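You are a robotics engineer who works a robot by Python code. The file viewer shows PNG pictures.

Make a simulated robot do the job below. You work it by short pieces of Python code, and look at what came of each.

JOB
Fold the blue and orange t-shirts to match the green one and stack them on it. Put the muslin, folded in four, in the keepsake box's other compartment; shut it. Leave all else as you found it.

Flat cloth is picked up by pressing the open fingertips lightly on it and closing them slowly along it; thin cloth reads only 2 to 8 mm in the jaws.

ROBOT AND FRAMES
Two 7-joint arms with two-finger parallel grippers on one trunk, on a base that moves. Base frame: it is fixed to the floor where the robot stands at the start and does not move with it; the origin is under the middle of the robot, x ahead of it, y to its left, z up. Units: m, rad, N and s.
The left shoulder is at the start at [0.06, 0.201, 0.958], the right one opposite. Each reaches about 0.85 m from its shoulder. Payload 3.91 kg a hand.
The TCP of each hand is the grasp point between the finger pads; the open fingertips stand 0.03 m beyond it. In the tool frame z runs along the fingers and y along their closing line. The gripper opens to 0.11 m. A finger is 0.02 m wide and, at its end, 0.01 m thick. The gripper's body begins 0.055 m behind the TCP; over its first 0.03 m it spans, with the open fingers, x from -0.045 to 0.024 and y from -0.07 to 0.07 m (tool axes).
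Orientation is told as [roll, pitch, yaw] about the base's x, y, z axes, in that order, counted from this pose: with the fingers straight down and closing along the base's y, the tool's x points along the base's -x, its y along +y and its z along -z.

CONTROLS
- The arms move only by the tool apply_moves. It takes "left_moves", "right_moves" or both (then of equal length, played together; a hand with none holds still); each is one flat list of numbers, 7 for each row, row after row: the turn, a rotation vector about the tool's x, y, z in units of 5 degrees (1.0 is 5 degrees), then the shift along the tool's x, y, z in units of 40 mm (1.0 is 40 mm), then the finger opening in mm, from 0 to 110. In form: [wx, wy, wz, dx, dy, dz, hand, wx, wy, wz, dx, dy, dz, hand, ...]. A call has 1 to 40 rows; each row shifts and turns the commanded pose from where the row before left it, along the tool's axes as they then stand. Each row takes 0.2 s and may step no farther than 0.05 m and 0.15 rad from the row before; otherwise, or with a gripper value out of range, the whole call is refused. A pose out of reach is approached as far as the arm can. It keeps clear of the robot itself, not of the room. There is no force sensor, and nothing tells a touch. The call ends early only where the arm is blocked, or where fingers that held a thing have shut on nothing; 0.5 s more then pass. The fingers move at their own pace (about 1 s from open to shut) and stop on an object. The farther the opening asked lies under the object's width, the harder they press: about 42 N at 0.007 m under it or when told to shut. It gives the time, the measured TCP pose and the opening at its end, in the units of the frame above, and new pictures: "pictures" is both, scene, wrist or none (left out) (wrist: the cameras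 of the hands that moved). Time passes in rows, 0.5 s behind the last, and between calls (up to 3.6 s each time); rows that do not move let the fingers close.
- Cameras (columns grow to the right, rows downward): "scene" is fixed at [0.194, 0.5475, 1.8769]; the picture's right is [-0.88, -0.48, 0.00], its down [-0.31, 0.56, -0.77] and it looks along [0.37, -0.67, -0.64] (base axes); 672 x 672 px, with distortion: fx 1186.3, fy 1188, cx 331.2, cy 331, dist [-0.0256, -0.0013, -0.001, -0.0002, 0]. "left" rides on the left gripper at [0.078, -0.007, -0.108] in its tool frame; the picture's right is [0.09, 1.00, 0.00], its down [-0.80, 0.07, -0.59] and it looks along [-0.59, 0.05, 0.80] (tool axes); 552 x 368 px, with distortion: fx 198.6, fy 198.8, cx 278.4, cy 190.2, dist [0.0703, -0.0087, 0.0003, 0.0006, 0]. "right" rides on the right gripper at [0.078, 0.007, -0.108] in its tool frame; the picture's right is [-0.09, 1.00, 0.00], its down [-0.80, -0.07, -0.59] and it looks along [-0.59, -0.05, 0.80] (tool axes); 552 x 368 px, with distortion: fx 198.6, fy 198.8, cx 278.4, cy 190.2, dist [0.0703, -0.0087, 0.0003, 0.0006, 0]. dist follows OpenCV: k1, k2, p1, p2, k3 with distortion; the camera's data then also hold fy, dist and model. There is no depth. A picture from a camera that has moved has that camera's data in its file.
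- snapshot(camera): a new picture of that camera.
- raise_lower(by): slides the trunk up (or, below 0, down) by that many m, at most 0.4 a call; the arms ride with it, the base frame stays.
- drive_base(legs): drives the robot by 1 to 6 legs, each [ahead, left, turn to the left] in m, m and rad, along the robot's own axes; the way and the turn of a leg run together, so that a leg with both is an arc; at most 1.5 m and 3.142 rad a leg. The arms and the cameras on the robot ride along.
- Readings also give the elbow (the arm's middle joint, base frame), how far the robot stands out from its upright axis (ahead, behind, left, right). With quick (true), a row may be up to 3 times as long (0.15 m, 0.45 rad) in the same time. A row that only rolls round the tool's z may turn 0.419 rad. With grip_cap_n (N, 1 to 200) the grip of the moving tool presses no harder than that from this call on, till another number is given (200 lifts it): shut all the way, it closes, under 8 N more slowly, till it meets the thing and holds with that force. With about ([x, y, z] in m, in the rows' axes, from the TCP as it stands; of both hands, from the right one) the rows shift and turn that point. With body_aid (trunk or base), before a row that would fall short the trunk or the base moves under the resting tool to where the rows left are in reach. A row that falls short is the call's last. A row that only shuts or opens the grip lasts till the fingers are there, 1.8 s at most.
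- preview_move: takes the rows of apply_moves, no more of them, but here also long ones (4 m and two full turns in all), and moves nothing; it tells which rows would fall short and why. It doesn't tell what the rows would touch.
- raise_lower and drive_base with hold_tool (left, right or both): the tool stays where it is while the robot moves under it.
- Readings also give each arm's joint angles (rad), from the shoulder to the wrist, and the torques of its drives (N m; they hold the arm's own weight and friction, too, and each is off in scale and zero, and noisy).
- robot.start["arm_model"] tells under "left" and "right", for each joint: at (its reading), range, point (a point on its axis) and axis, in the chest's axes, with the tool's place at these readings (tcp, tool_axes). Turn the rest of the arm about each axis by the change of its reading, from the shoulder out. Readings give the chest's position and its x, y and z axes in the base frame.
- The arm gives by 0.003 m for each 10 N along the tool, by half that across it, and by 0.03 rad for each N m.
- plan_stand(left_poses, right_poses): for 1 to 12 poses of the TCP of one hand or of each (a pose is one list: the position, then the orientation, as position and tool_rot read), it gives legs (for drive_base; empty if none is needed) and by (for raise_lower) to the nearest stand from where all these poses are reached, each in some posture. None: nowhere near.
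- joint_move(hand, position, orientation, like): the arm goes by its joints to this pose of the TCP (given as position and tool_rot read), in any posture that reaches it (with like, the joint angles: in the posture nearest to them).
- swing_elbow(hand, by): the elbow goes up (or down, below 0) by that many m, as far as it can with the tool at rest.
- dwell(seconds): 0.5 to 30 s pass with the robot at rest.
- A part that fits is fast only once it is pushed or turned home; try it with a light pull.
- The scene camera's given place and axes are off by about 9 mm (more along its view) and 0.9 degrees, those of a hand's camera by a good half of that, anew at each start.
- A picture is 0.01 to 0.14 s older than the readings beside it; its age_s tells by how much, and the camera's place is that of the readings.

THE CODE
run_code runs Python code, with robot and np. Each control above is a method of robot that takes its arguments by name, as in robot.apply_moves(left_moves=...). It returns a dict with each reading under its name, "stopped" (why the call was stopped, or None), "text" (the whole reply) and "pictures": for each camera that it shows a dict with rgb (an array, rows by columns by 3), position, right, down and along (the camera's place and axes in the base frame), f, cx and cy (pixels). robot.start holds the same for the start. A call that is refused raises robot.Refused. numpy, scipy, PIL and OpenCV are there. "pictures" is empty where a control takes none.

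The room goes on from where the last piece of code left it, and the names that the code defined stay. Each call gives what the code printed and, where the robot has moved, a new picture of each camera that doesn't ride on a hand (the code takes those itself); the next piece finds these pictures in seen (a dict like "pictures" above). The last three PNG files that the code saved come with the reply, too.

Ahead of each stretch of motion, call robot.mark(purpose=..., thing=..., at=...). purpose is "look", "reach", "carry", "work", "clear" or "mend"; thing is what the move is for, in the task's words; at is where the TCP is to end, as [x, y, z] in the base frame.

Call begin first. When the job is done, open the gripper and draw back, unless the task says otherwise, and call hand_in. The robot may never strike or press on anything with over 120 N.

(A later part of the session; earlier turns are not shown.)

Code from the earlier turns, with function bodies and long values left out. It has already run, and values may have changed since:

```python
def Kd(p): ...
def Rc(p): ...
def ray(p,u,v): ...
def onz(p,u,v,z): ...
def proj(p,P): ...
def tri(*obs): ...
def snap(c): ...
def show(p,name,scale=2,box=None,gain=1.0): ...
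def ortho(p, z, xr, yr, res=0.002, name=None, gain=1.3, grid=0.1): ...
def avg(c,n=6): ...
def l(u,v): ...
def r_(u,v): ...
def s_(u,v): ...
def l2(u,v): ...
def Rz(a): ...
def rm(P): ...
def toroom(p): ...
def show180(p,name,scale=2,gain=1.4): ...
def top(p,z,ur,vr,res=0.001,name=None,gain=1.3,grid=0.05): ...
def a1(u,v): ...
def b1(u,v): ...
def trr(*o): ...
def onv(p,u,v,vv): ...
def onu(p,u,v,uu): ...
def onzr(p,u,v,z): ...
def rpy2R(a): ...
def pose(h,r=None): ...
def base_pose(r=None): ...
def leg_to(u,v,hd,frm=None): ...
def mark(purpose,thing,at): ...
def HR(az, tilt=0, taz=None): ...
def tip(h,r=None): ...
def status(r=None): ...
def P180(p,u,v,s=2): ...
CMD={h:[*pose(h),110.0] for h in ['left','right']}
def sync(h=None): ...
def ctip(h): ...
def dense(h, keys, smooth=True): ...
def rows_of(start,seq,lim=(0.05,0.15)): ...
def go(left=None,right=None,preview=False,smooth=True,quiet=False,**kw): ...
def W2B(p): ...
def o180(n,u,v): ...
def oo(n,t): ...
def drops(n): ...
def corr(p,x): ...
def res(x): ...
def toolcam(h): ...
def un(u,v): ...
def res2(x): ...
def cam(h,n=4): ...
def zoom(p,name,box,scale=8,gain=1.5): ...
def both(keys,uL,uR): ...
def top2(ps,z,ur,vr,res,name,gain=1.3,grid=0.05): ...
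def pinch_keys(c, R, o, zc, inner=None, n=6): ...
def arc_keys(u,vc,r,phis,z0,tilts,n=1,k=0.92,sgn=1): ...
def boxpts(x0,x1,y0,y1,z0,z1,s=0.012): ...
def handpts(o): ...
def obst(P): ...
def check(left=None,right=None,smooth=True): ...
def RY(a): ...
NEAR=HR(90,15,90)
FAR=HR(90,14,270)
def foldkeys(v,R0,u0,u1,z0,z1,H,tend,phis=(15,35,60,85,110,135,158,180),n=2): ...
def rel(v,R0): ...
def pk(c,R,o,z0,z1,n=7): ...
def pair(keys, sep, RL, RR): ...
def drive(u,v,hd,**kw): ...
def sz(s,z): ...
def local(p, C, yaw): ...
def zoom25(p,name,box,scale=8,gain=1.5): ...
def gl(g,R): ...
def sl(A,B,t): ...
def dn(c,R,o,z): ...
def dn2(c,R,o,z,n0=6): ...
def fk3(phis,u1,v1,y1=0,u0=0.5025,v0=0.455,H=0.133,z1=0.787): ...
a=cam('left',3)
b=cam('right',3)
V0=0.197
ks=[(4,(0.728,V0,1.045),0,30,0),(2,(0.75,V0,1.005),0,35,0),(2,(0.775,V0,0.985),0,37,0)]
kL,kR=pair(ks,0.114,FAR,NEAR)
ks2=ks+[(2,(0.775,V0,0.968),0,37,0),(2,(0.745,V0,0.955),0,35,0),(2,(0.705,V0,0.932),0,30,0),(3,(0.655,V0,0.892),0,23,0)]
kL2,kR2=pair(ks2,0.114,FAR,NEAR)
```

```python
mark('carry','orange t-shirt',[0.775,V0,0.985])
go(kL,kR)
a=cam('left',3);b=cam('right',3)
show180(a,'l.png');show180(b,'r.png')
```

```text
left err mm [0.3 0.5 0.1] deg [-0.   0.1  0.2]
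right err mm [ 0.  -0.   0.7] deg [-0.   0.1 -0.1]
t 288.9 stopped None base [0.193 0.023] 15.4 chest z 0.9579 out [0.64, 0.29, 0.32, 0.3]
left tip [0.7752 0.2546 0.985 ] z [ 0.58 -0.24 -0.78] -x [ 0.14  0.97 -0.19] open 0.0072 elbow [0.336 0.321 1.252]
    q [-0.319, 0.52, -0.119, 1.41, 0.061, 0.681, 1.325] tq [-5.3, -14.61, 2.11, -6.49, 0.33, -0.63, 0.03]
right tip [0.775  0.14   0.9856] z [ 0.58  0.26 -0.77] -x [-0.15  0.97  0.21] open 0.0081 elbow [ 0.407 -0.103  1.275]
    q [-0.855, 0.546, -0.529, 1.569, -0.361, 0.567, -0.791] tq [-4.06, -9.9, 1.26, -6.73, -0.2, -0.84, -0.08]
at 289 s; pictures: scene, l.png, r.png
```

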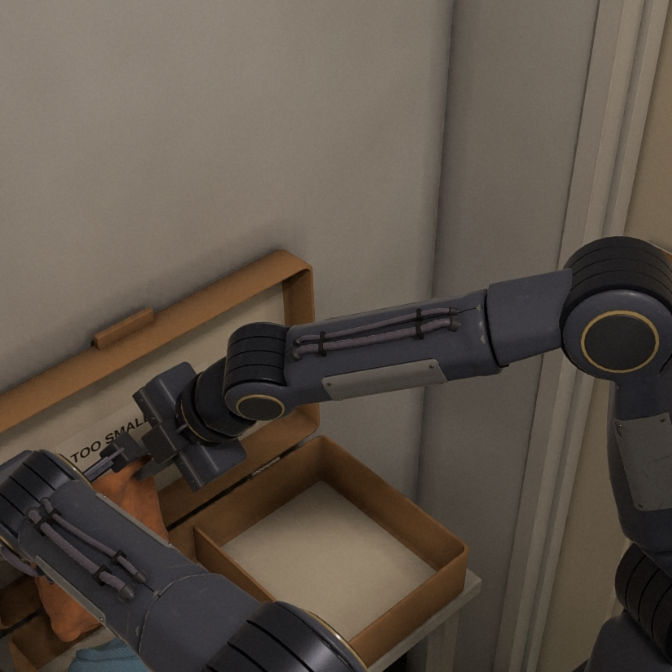

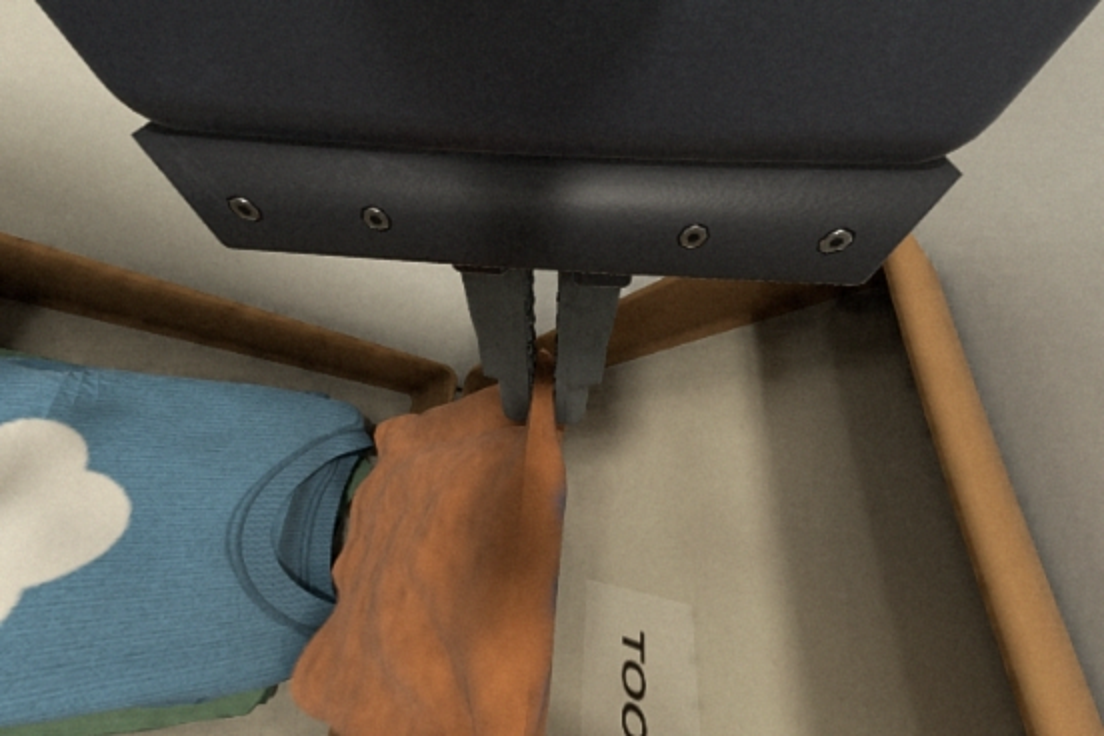

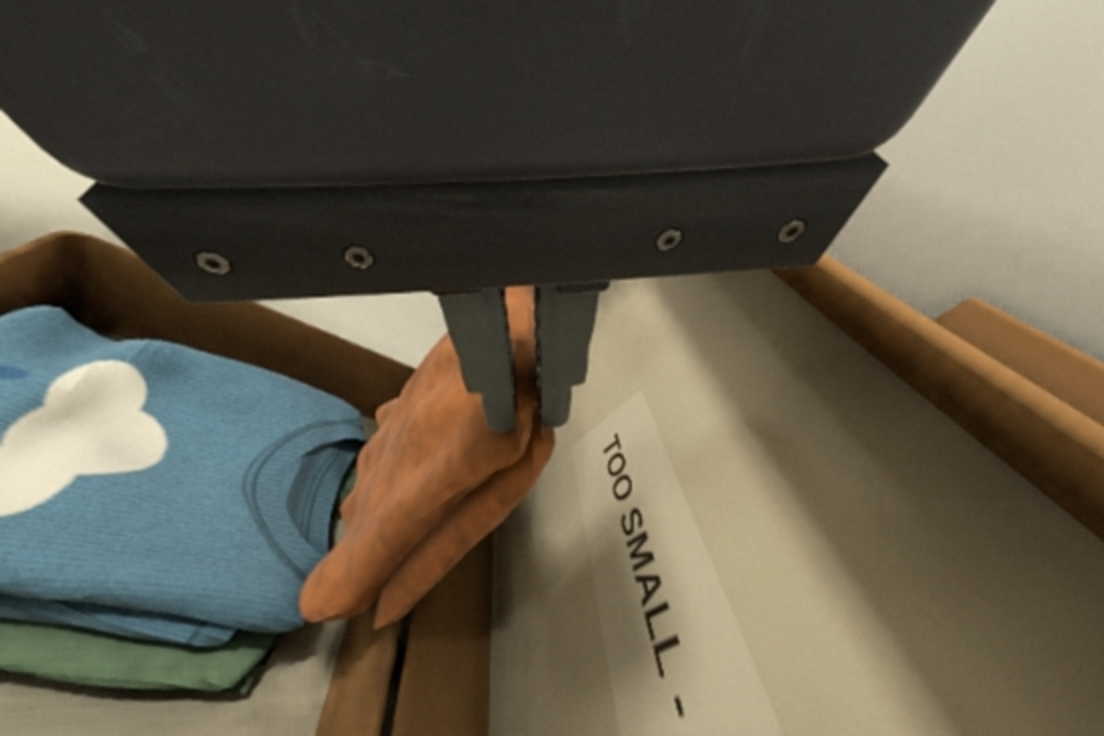

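```python
print('hem near', trr(P180(b,305,608),P180(a,293,690)))
print('hem far', trr(P180(b,377,413),P180(a,376,430)))
print('hem mid', trr(P180(b,340,512),P180(a,333,575)))
for v in (0.12,0.125,0.13): print(onv(*P180(b,375,628),v).round(3))
print('blue collar',trr(P180(b,366,425),P180(a,365,425)))
zoom(b,'z.png',(200,330,620,700),5,1.6)
```

```text
hem near (array([0.749, 0.127, 0.823]), [0.0015, 0.0015])
hem far (array([0.752, 0.259, 0.825]), [0.0001, 0.0001])
hem mid (array([0.75 , 0.177, 0.826]), [0.0001, 0.0001])
[0.786 0.12  0.828]
[0.79  0.125 0.814]
[0.795 0.13  0.8  ]
blue collar (array([0.751, 0.265, 0.801]), [0.0011, 0.0011])
at 289 s; pictures: z.png
```

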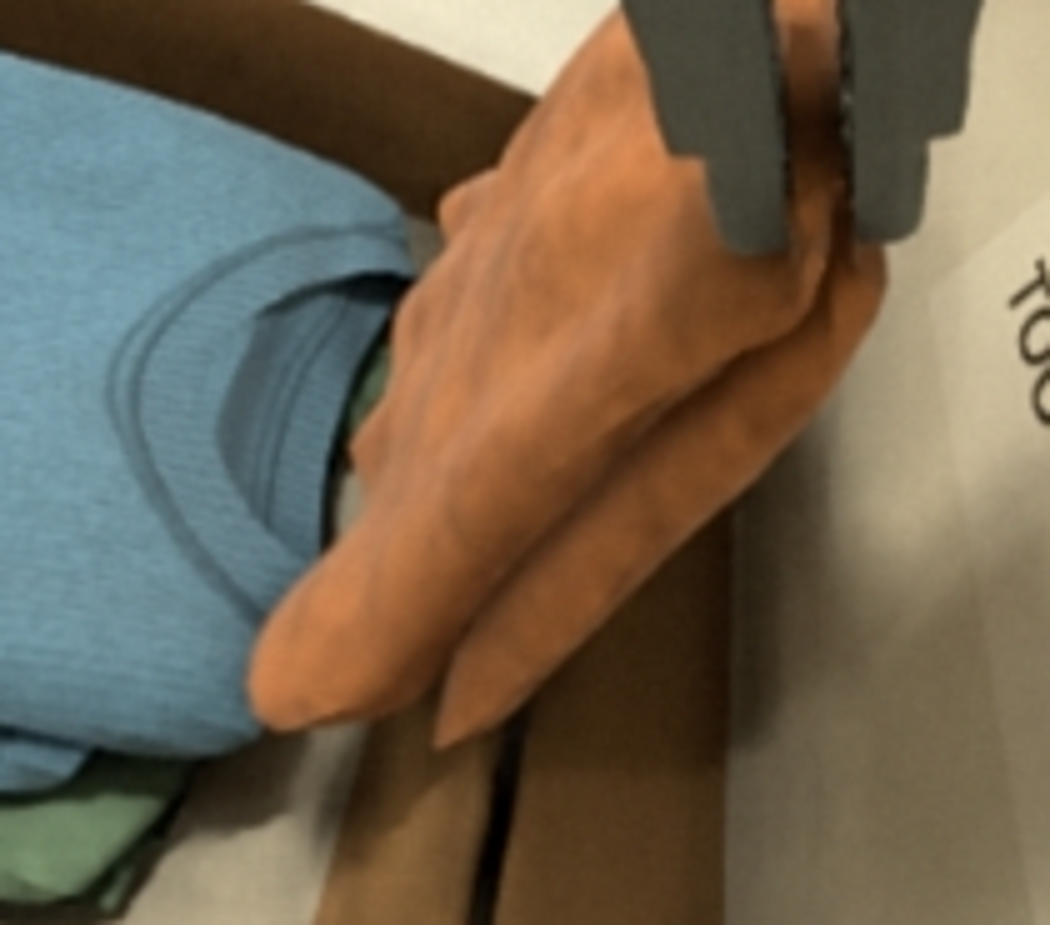

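```python
kL,kR=pair([(2,(0.777,V0,0.963),0,37,0)],0.114,FAR,NEAR)
mark('carry','orange t-shirt',[0.777,V0,0.963])
go(kL,kR,quiet=True)
a=cam('left',3);b=cam('right',3)
show180(a,'l.png');show180(b,'r.png')
```

```text
at 291 s; pictures: scene, l.png, r.png
```

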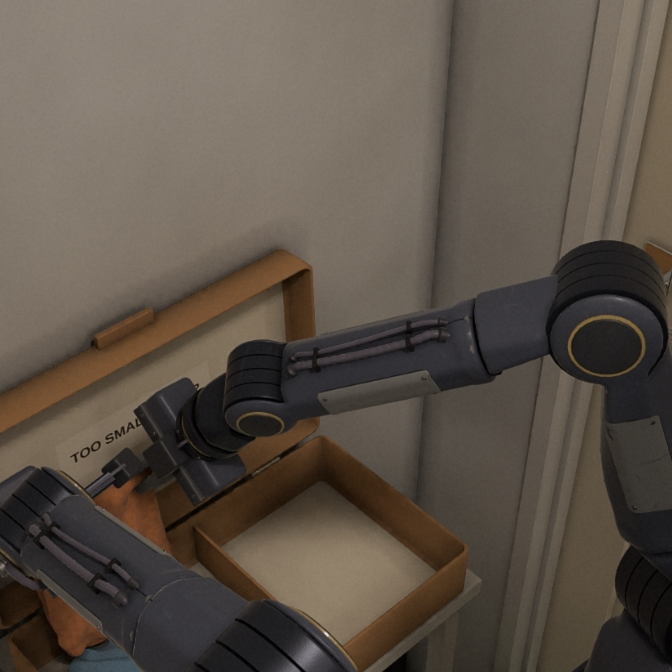

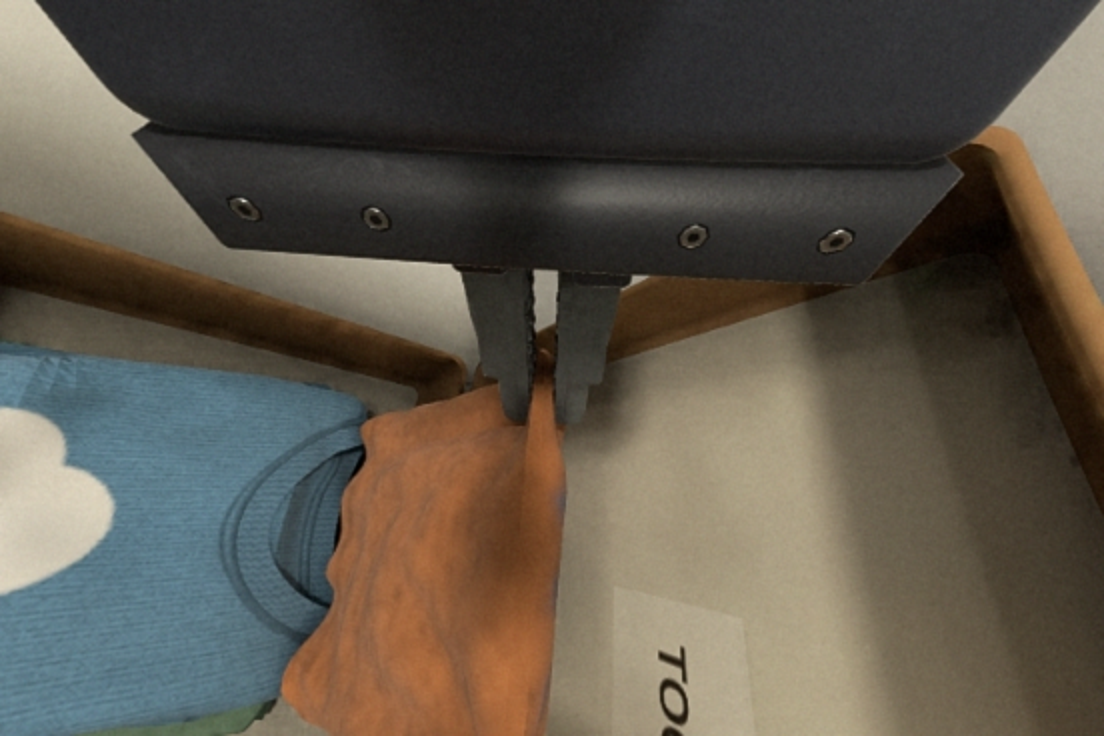

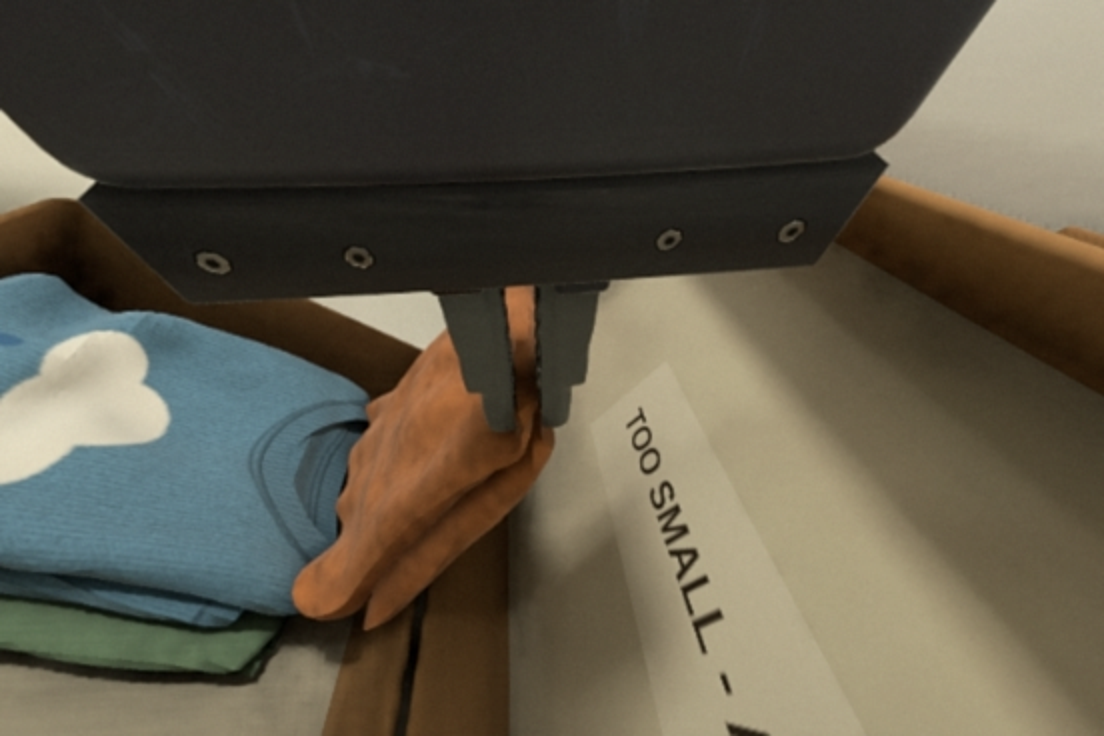

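```python
print('hem near', trr(P180(b,293,600),P180(a,282,688)))
print('hem far', trr(P180(b,367,408),P180(a,361,428)))
print('hem mid', trr(P180(b,336,505),P180(a,327,575)))
zoom(b,'z.png',(200,330,620,700),5,1.6)
zoom(a,'z2.png',(200,350,620,736),5,1.6)
```

```text
hem near (array([0.745, 0.128, 0.803]), [0.0009, 0.0009])
hem far (array([0.746, 0.258, 0.806]), [0.0008, 0.0008])
hem mid (array([0.749, 0.177, 0.809]), [0.0001, 0.0001])
at 291 s; pictures: z.png, z2.png
```

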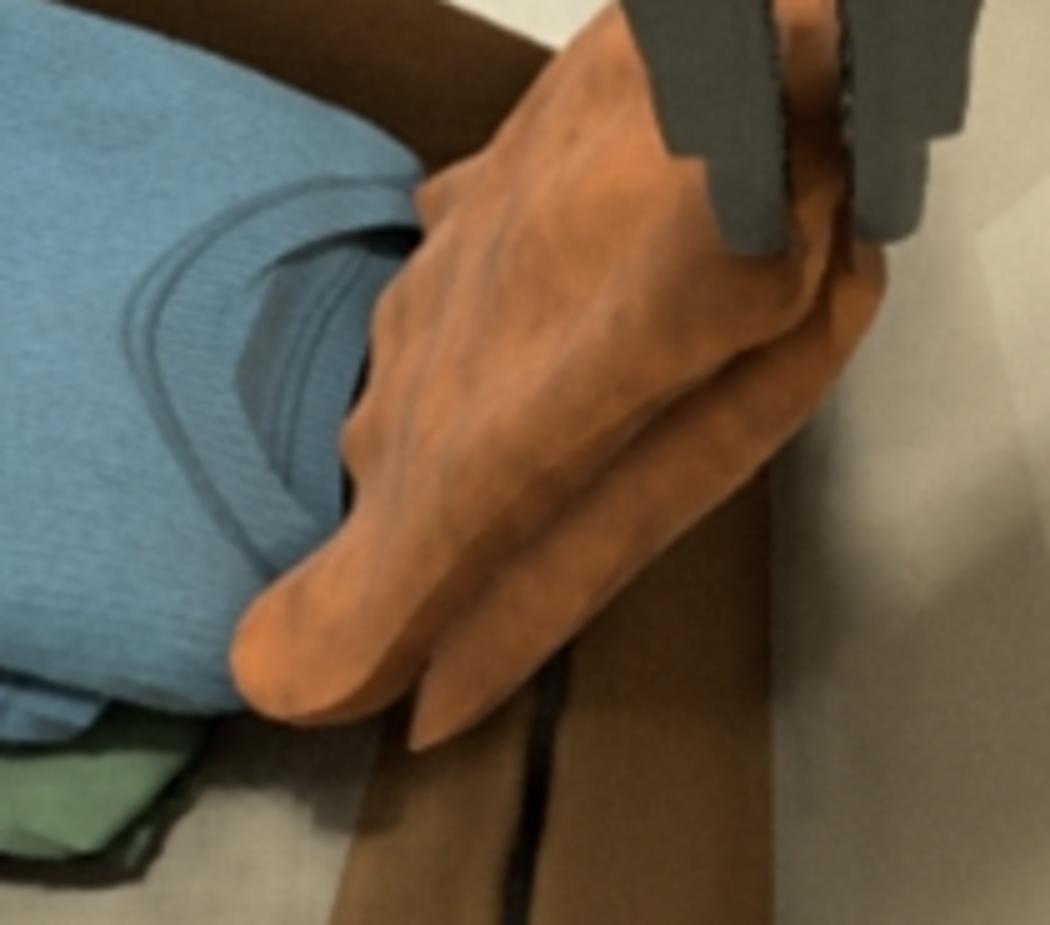

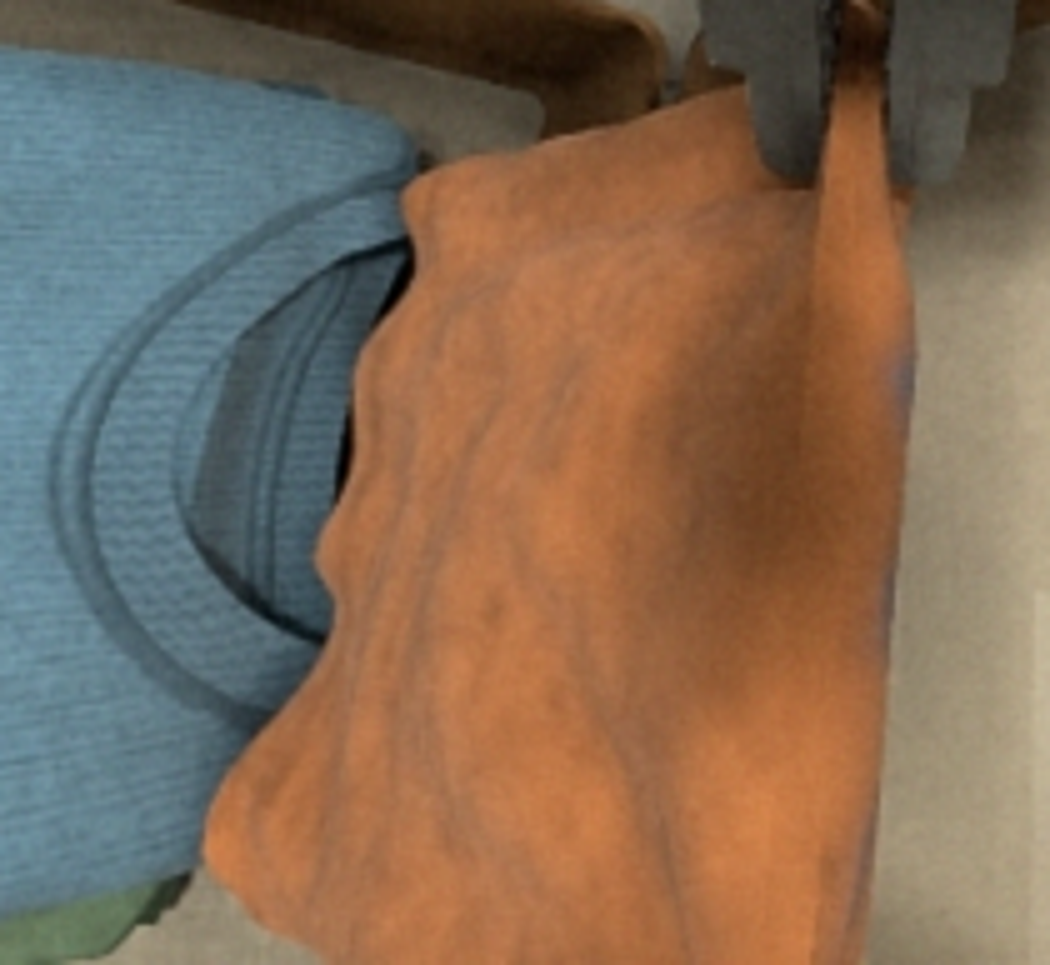

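```python
ks=[(2,(0.745,V0,0.958),0,35,0),(2,(0.715,V0,0.947),0,32,0),(2,(0.685,V0,0.927),0,28,0)]
kL,kR=pair(ks,0.114,FAR,NEAR)
mark('carry','orange t-shirt',[0.685,V0,0.927])
go(kL,kR,quiet=True)
a=cam('left',3);b=cam('right',3)
show180(a,'l.png');show180(b,'r.png')
```

```text
at 293 s; pictures: scene, l.png, r.png
```

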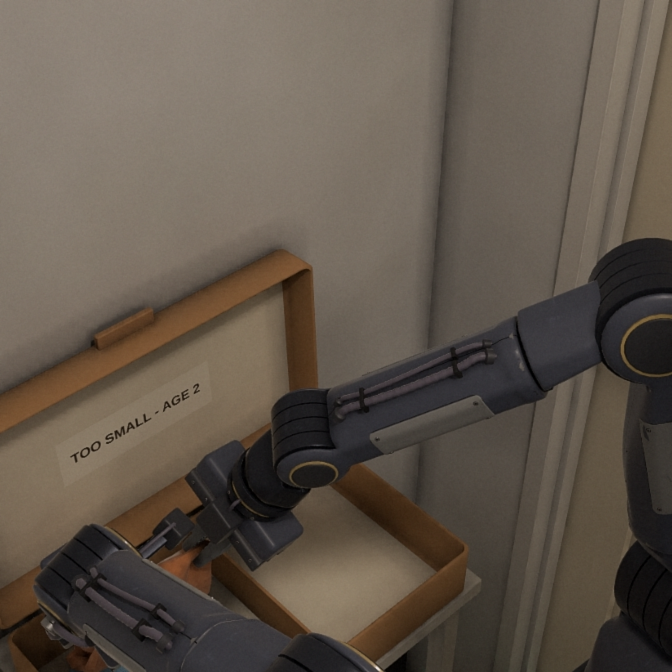

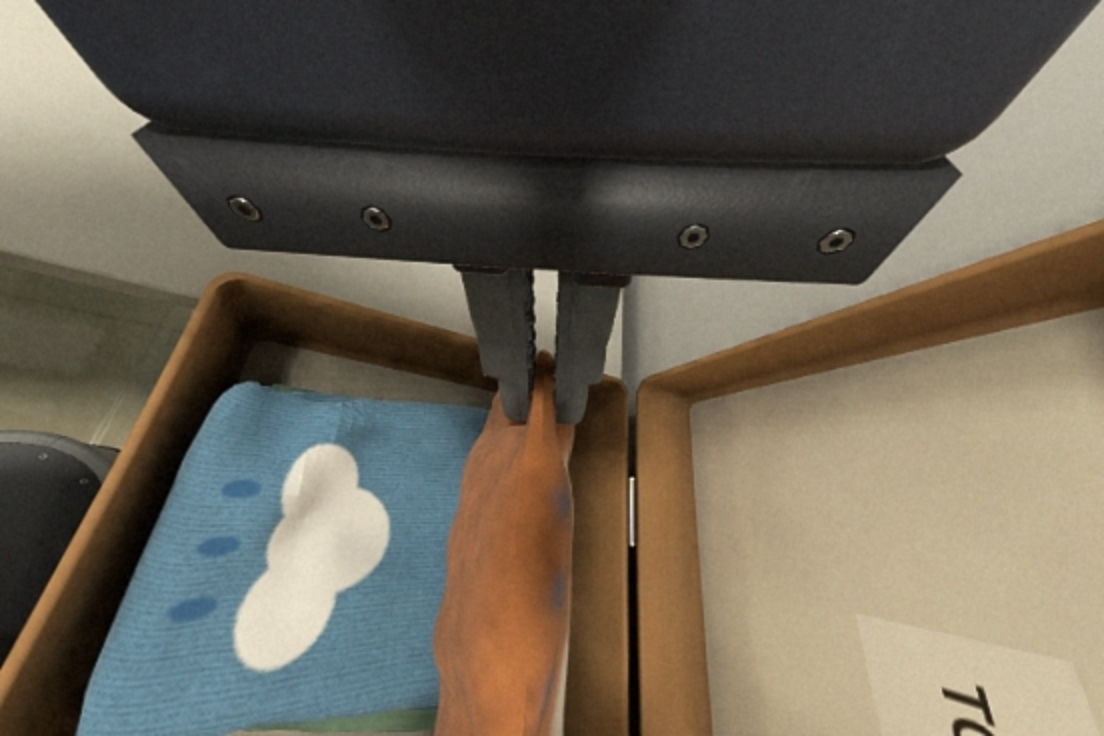

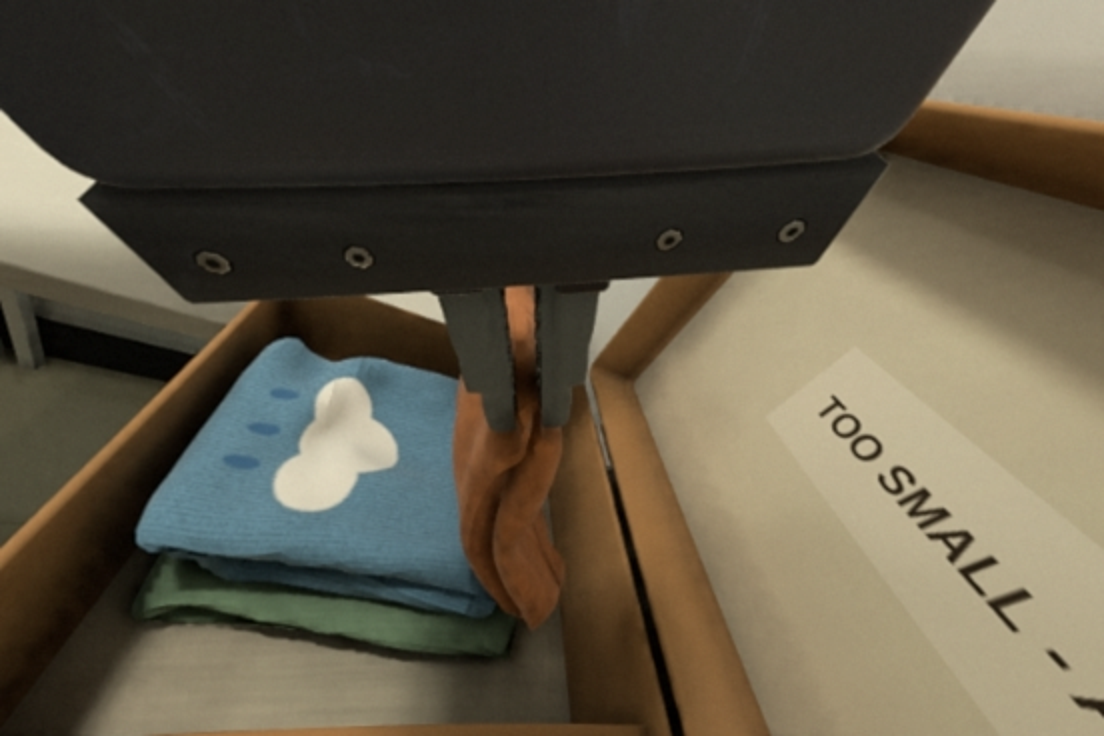

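```python
print('hem',onzr(*P180(b,512,612),0.80).round(3),'collar',onzr(*P180(b,533,628),0.805).round(3))
print('blue front near',trr(P180(b,140,535),P180(a,75,736)),'blue front far',trr(P180(b,290,340),P180(a,240,384)))
print('drops',trr(P180(b,240,461),P180(a,192,609)),trr(P180(b,264,429),P180(a,218,546)),trr(P180(b,284,394),P180(a,240,488)))
ks=[(3,(0.648,V0,0.893),0,22,0),(3,(0.614,V0,0.864),0,16,0),(3,(0.596,V0,0.843),0,8,0)]
kL,kR=pair(ks,0.114,FAR,NEAR)
check(kL,kR)
mark('carry','orange t-shirt',[0.596,V0,0.843])
go(kL,kR,quiet=True)
a=cam('left',3);b=cam('right',3)
show180(a,'l.png');show180(b,'r.png')
```

```text
hem [0.736 0.12  0.8  ] collar [0.746 0.112 0.805]
blue front near (array([0.568, 0.133, 0.814]), [0.001, 0.001]) blue front far (array([0.572, 0.264, 0.817]), [0.0011, 0.0011])
drops (array([0.586, 0.17 , 0.817]), [0.0002, 0.0002]) (array([0.586, 0.193, 0.815]), [0.0003, 0.0003]) (array([0.586, 0.217, 0.818]), [0.0002, 0.0002])
hands (0.032, 0) {('left', 'boxF'): (0.03, 8), ('right', 'boxF'): (0.03, 8)}
at 295 s; pictures: scene, l.png, r.png
```

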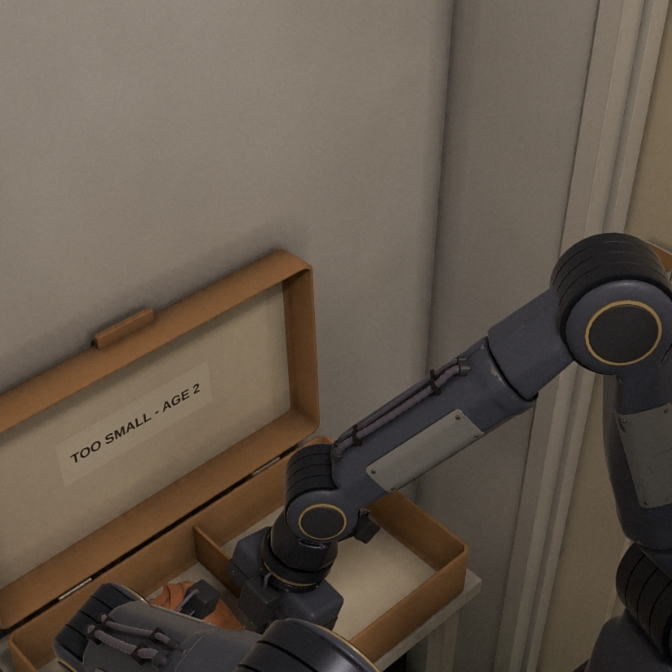

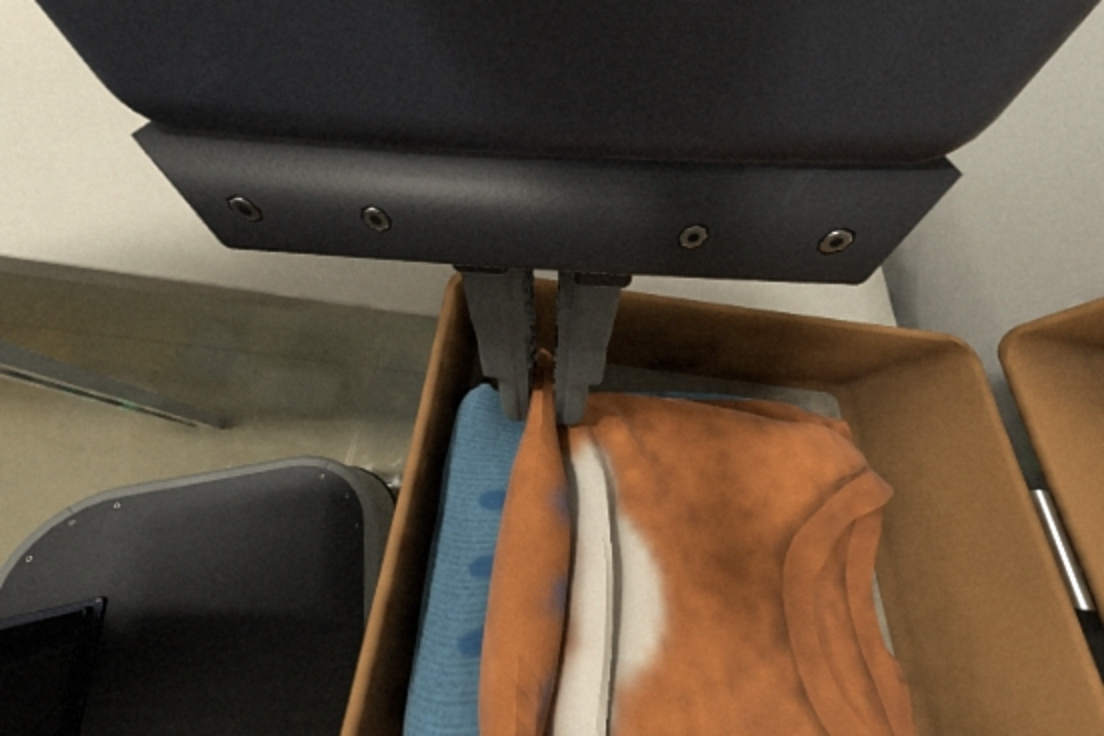

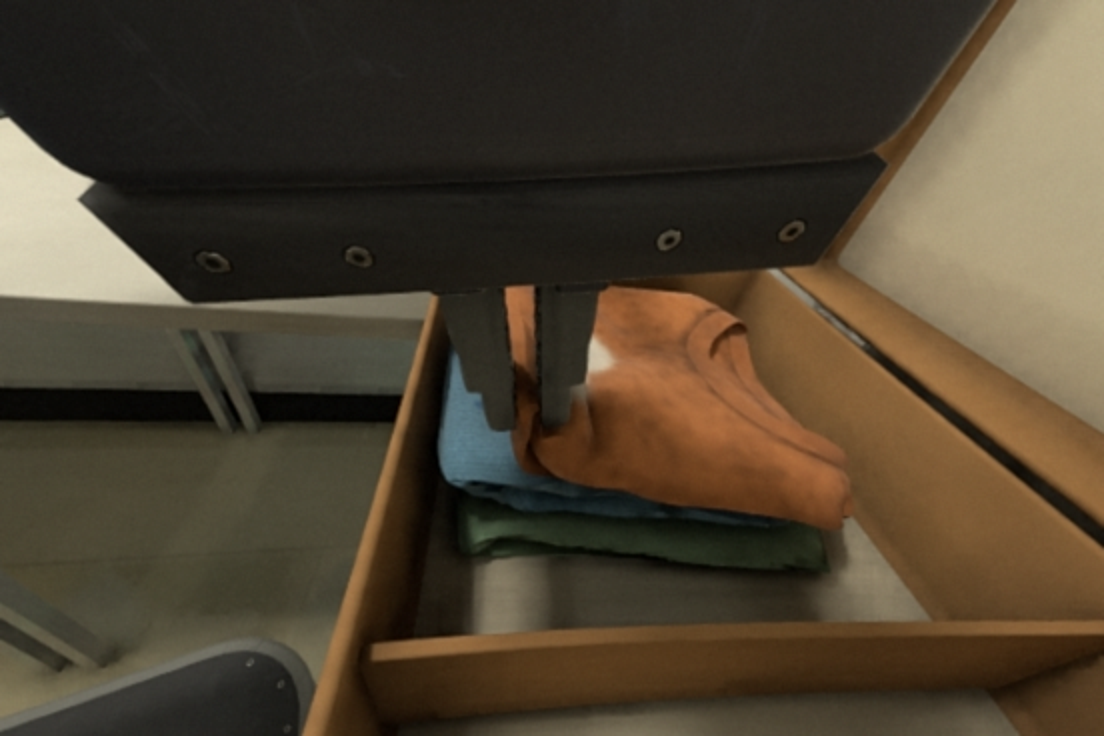

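```python
print('collar far',trr(P180(b,746,326),P180(a,893,492)))
print('near corner',onzr(*P180(b,848,515),0.81).round(3),onzr(*P180(b,848,515),0.82).round(3))
print('cloud tip',trr(P180(b,614,358),P180(a,665,605)))
zoom(a,'z.png',(420,330,800,736),5,1.5)
zoom(b,'z2.png',(420,270,880,590),5,1.7)
```

```text
collar far (array([0.75 , 0.238, 0.825]), [0.0002, 0.0002])
near corner [0.737 0.115 0.81 ] [0.726 0.109 0.82 ]
cloud tip (array([0.646, 0.189, 0.832]), [0.0004, 0.0004])
at 295 s; pictures: z.png, z2.png
```

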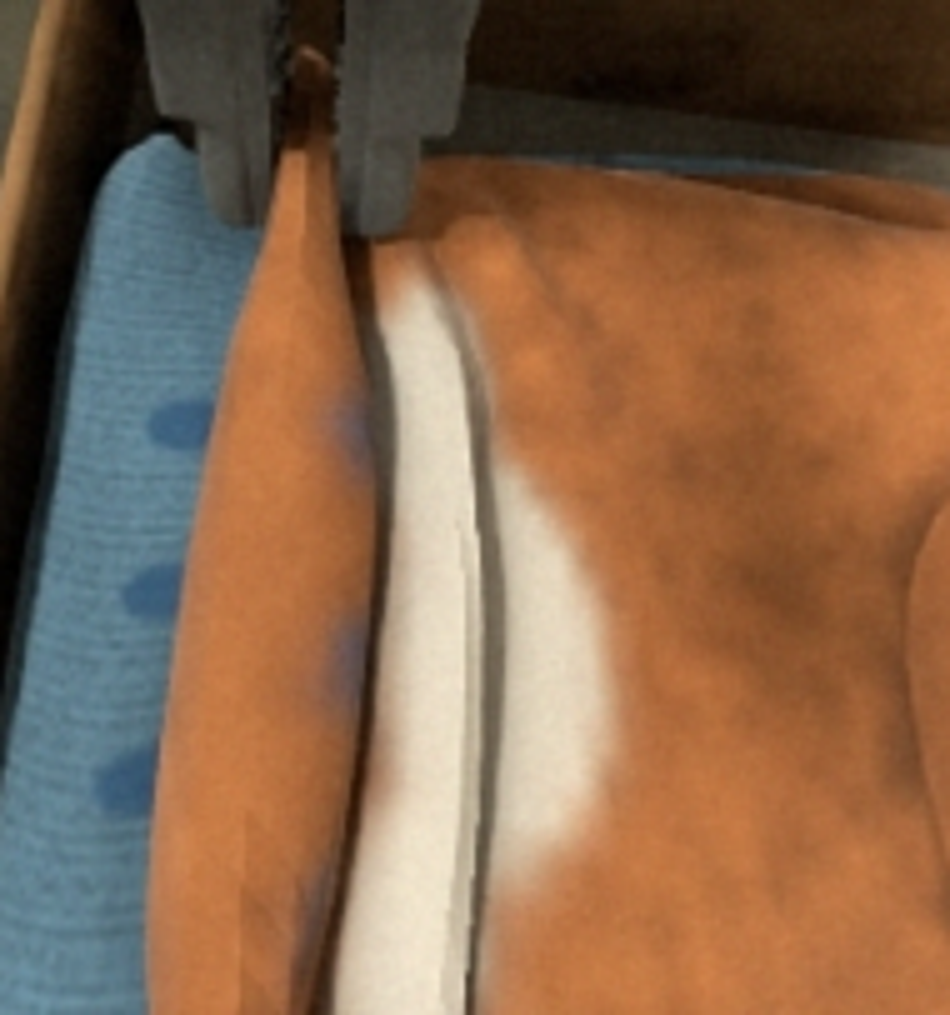

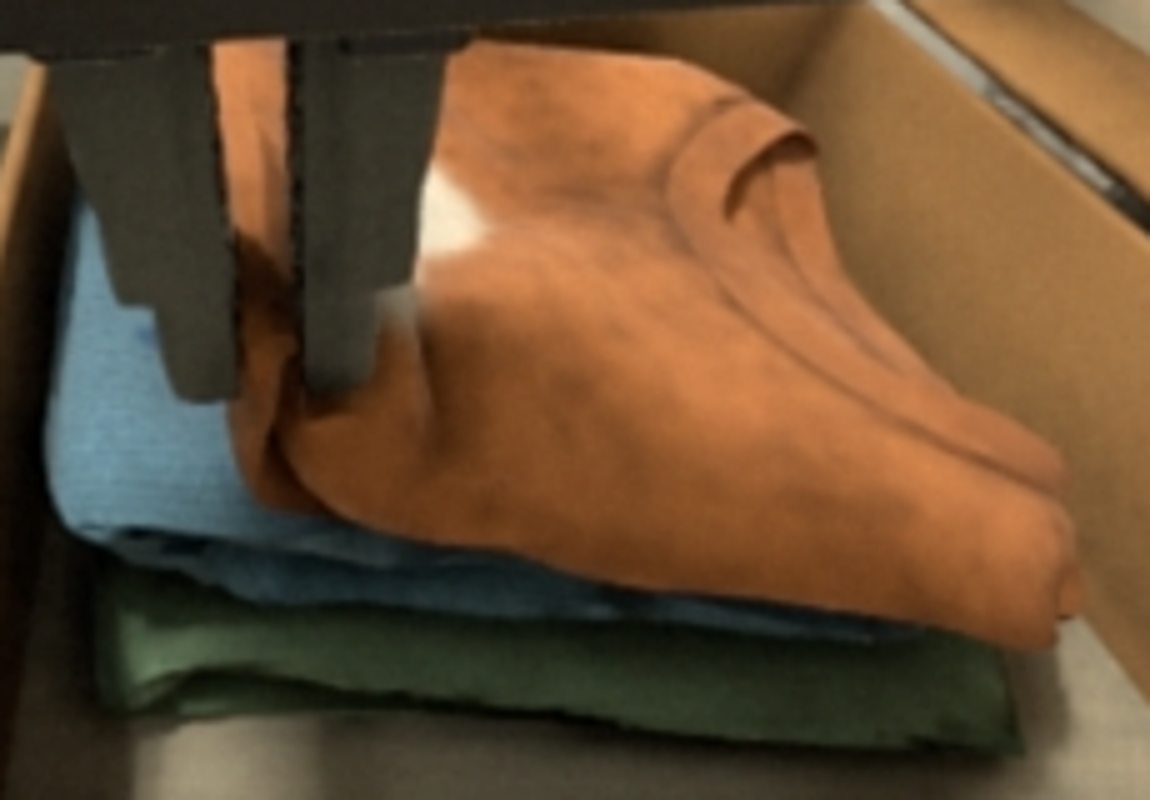

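```python
ks=[(4,(0.597,V0,0.841),0,35,0)]
kL,kR=pair(ks,0.114,FAR,NEAR)
check(kL,kR)
r=go(kL,kR,preview=True)
if 'every row' in r['text']:
    mark('carry','orange t-shirt',[0.597,V0,0.841])
    go(kL,kR)
    a=cam('left',3);b=cam('right',3)
    show180(a,'l.png');show180(b,'r.png')
```

```text
hands (0.032, 0) {('left', 'boxF'): (0.021, 3), ('right', 'boxF'): (0.021, 3), ('left', 'boxL'): (0.036, 3)}
every row is in reach
left err mm [ 0.5 -0.   0.2] deg [-0.1  0.2 -0. ]
right err mm [ 1.  -0.3  0.7] deg [0.1 0.  0.1]
t 300.3 stopped None base [0.193 0.023] 15.4 chest z 0.9576 out [0.47, 0.29, 0.38, 0.29]
left tip [0.5974 0.254  0.8411] z [ 0.55 -0.24 -0.8 ] -x [ 0.14  0.97 -0.2 ] open 0.0072 elbow [0.264 0.363 1.261]
    q [0.0, 0.305, 0.077, 2.215, 0.22, 0.129, 0.993] tq [-4.06, -9.78, 1.93, -4.39, 0.08, -0.38, 0.09]
right tip [0.5979 0.1398 0.8417] z [ 0.55  0.26 -0.79] -x [-0.15  0.97  0.21] open 0.0079 elbow [ 0.292 -0.022  1.267]
    q [-1.459, 0.764, -0.899, 2.199, -0.361, 0.061, -0.321] tq [-2.41, -8.86, -0.89, -3.91, -0.12, -0.36, -0.09]
at 301 s; pictures: scene, l.png, r.png
```

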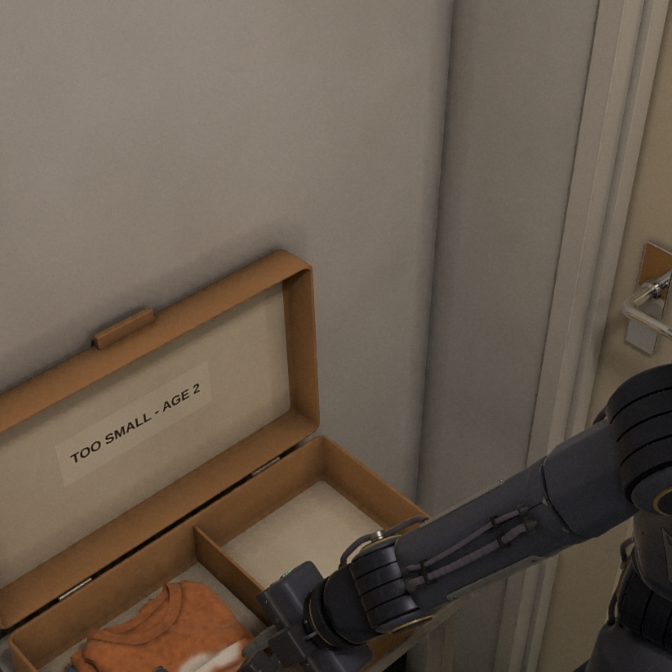

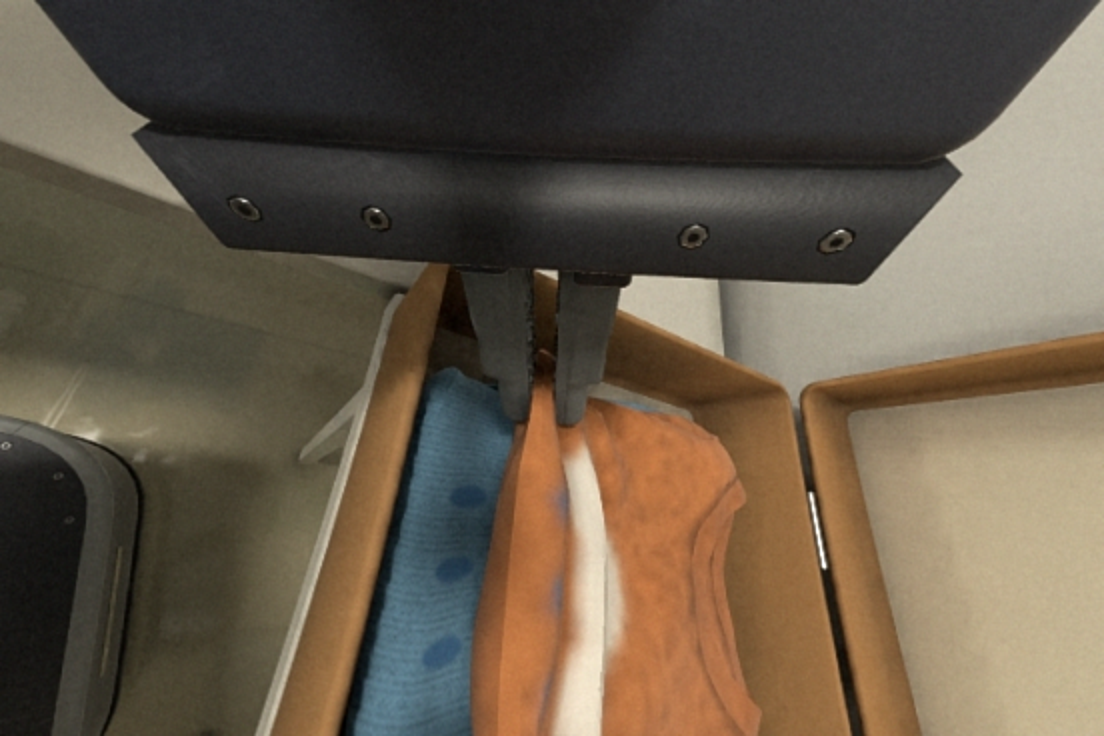

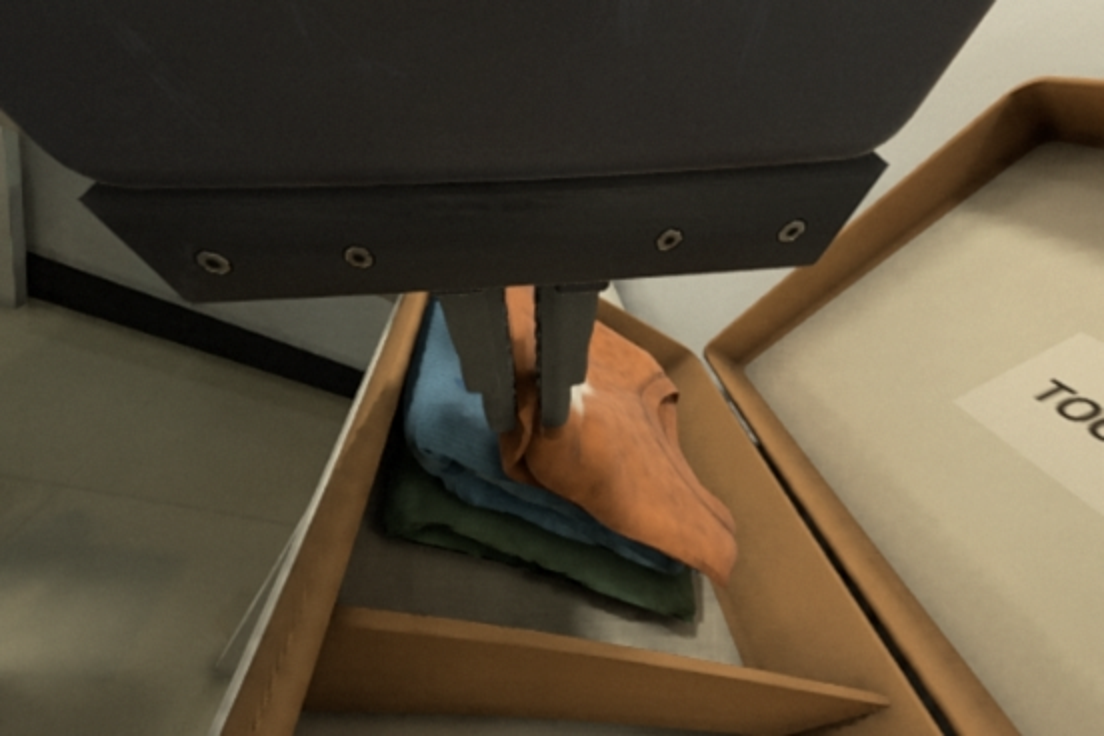

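```python
ks=[(2,(0.590,V0,0.840),0,35,0)]
kL,kR=pair(ks,0.114,FAR,NEAR)
go(kL,kR,quiet=True)
ks=[(3,(0.590,V0,0.841),0,35,20),(2,(0.579,V0,0.856),0,33,20),(2,(0.575,V0,0.885),0,26,24),(3,(0.60,V0,0.96),0,12,30)]
kL,kR=pair(ks,0.114,FAR,NEAR)
check(kL,kR)
mark('clear','orange t-shirt',[0.60,V0,0.96])
go(kL,kR)
a=cam('left',3);b=cam('right',3)
show180(a,'l.png');show180(b,'r.png')
```

```text
hands (0.032, 0) {('left', 'boxF'): (0.009, 3), ('left', 'boxL'): (0.034, 2), ('right', 'boxF'): (0.009, 3)}
left err mm [ 0.2 -0.3  0.3] deg [0.1 0.1 0.2]
right err mm [ 0.3 -1.3  0.6] deg [0.2 0.2 0.2]
t 305.2 stopped None base [0.193 0.023] 15.4 chest z 0.9581 out [0.51, 0.29, 0.35, 0.3]
left tip [0.6001 0.2538 0.9603] z [ 0.2  -0.24 -0.95] -x [ 0.05  0.97 -0.23] open 0.0302 elbow [0.254 0.33  1.276]
    q [-0.38, 0.267, -0.155, 1.7, -0.054, 1.063, 1.515] tq [-3.68, -10.05, 2.02, -5.69, 0.39, -0.31, 0.0]
right tip [0.6002 0.1389 0.9606] z [ 0.2   0.26 -0.94] -x [-0.06  0.96  0.26] open 0.0311 elbow [ 0.359 -0.144  1.291]
    q [-1.096, 0.387, -0.574, 1.777, -0.065, 0.883, -0.768] tq [-3.37, -7.53, 1.22, -5.93, -0.09, -0.51, -0.01]
at 305 s; pictures: scene, l.png, r.png
```

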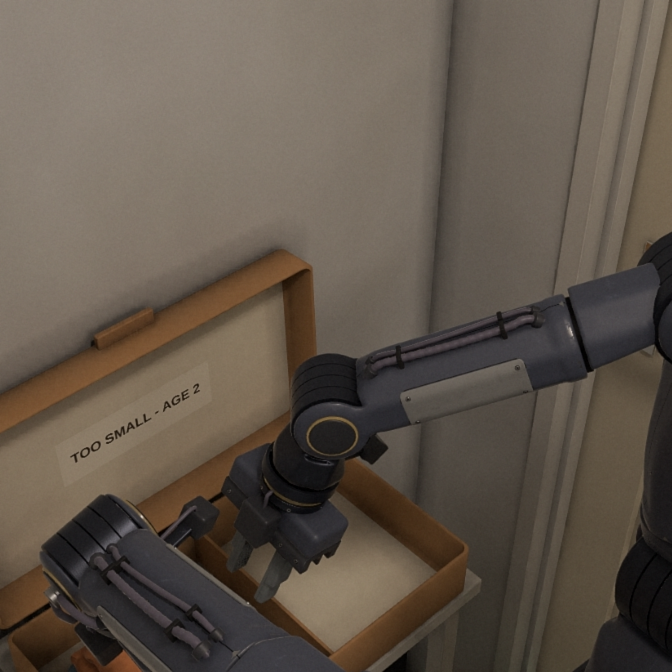

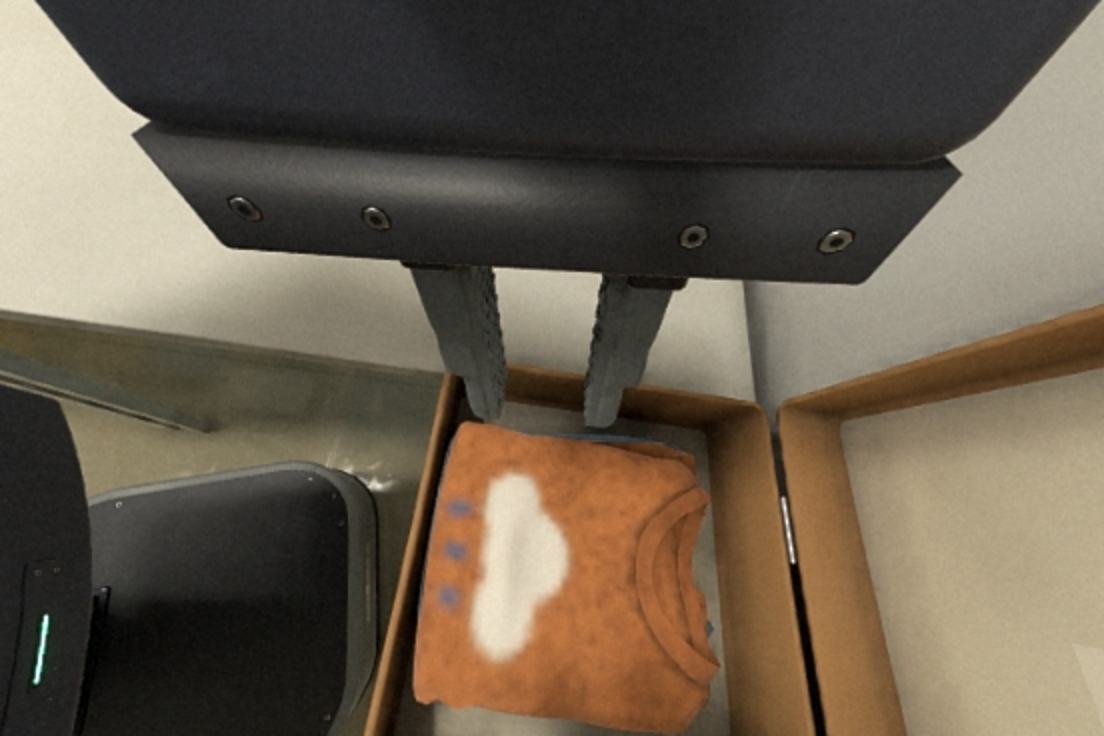

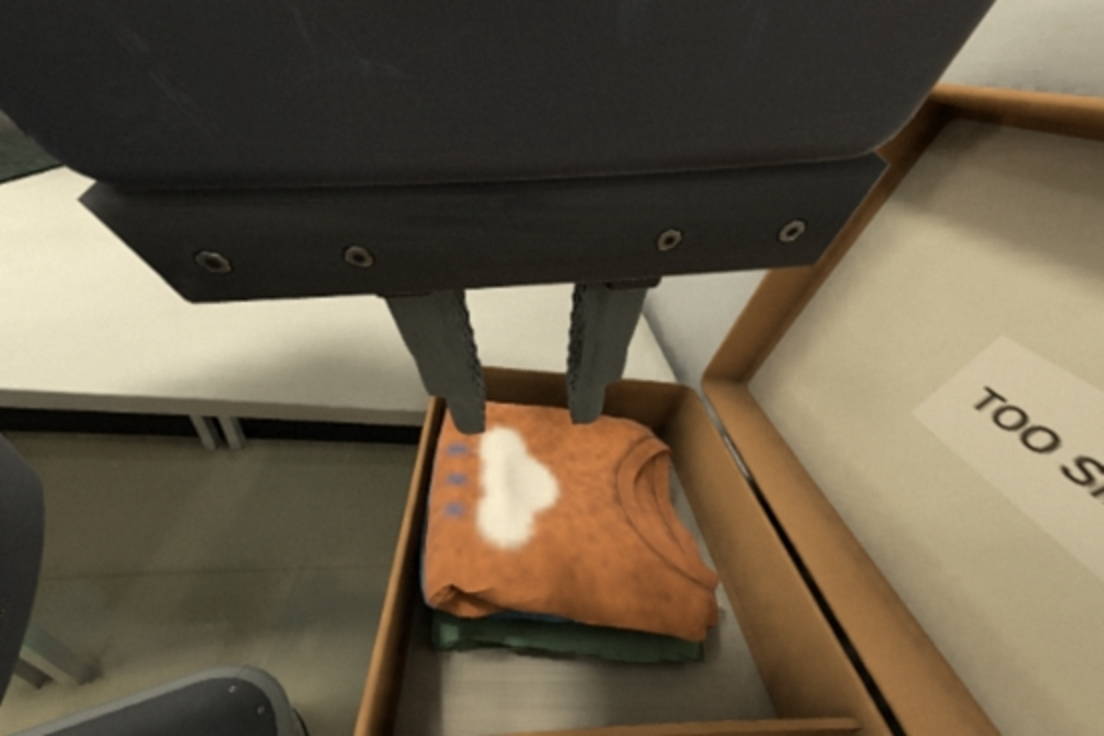

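```python
for nm,pb,pa in [('drop1',(455,511),(449,595)),('drop2',(457,480),(455,550)),('drop3',(459,450),(458,508)),('cloudtip',(559,490),(569,562)),('collar near',(718,580),(719,665)),('collar far',(669,450),(709,497)),('fold near',(424,598),(415,695))]:
    P,e=trr(P180(b,*pb),P180(a,*pa));print(nm,P,e)
top2([a,b],0.83,(0.52,0.84),(0.04,0.34),0.0007,'t.png')
```

```text
drop1 [0.577 0.17  0.837] [0.0004, 0.0004]
drop2 [0.576 0.192 0.836] [0.0004, 0.0004]
drop3 [0.574 0.215 0.839] [0.0012, 0.0012]
cloudtip [0.647 0.19  0.831] [0.0001, 0.0001]
collar near [0.753 0.14  0.813] [0.0001, 0.0001]
collar far [0.752 0.24  0.821] [0.0002, 0.0002]
fold near [0.567 0.125 0.83 ] [0.0008, 0.0008]
at 305 s; pictures: t.png
```

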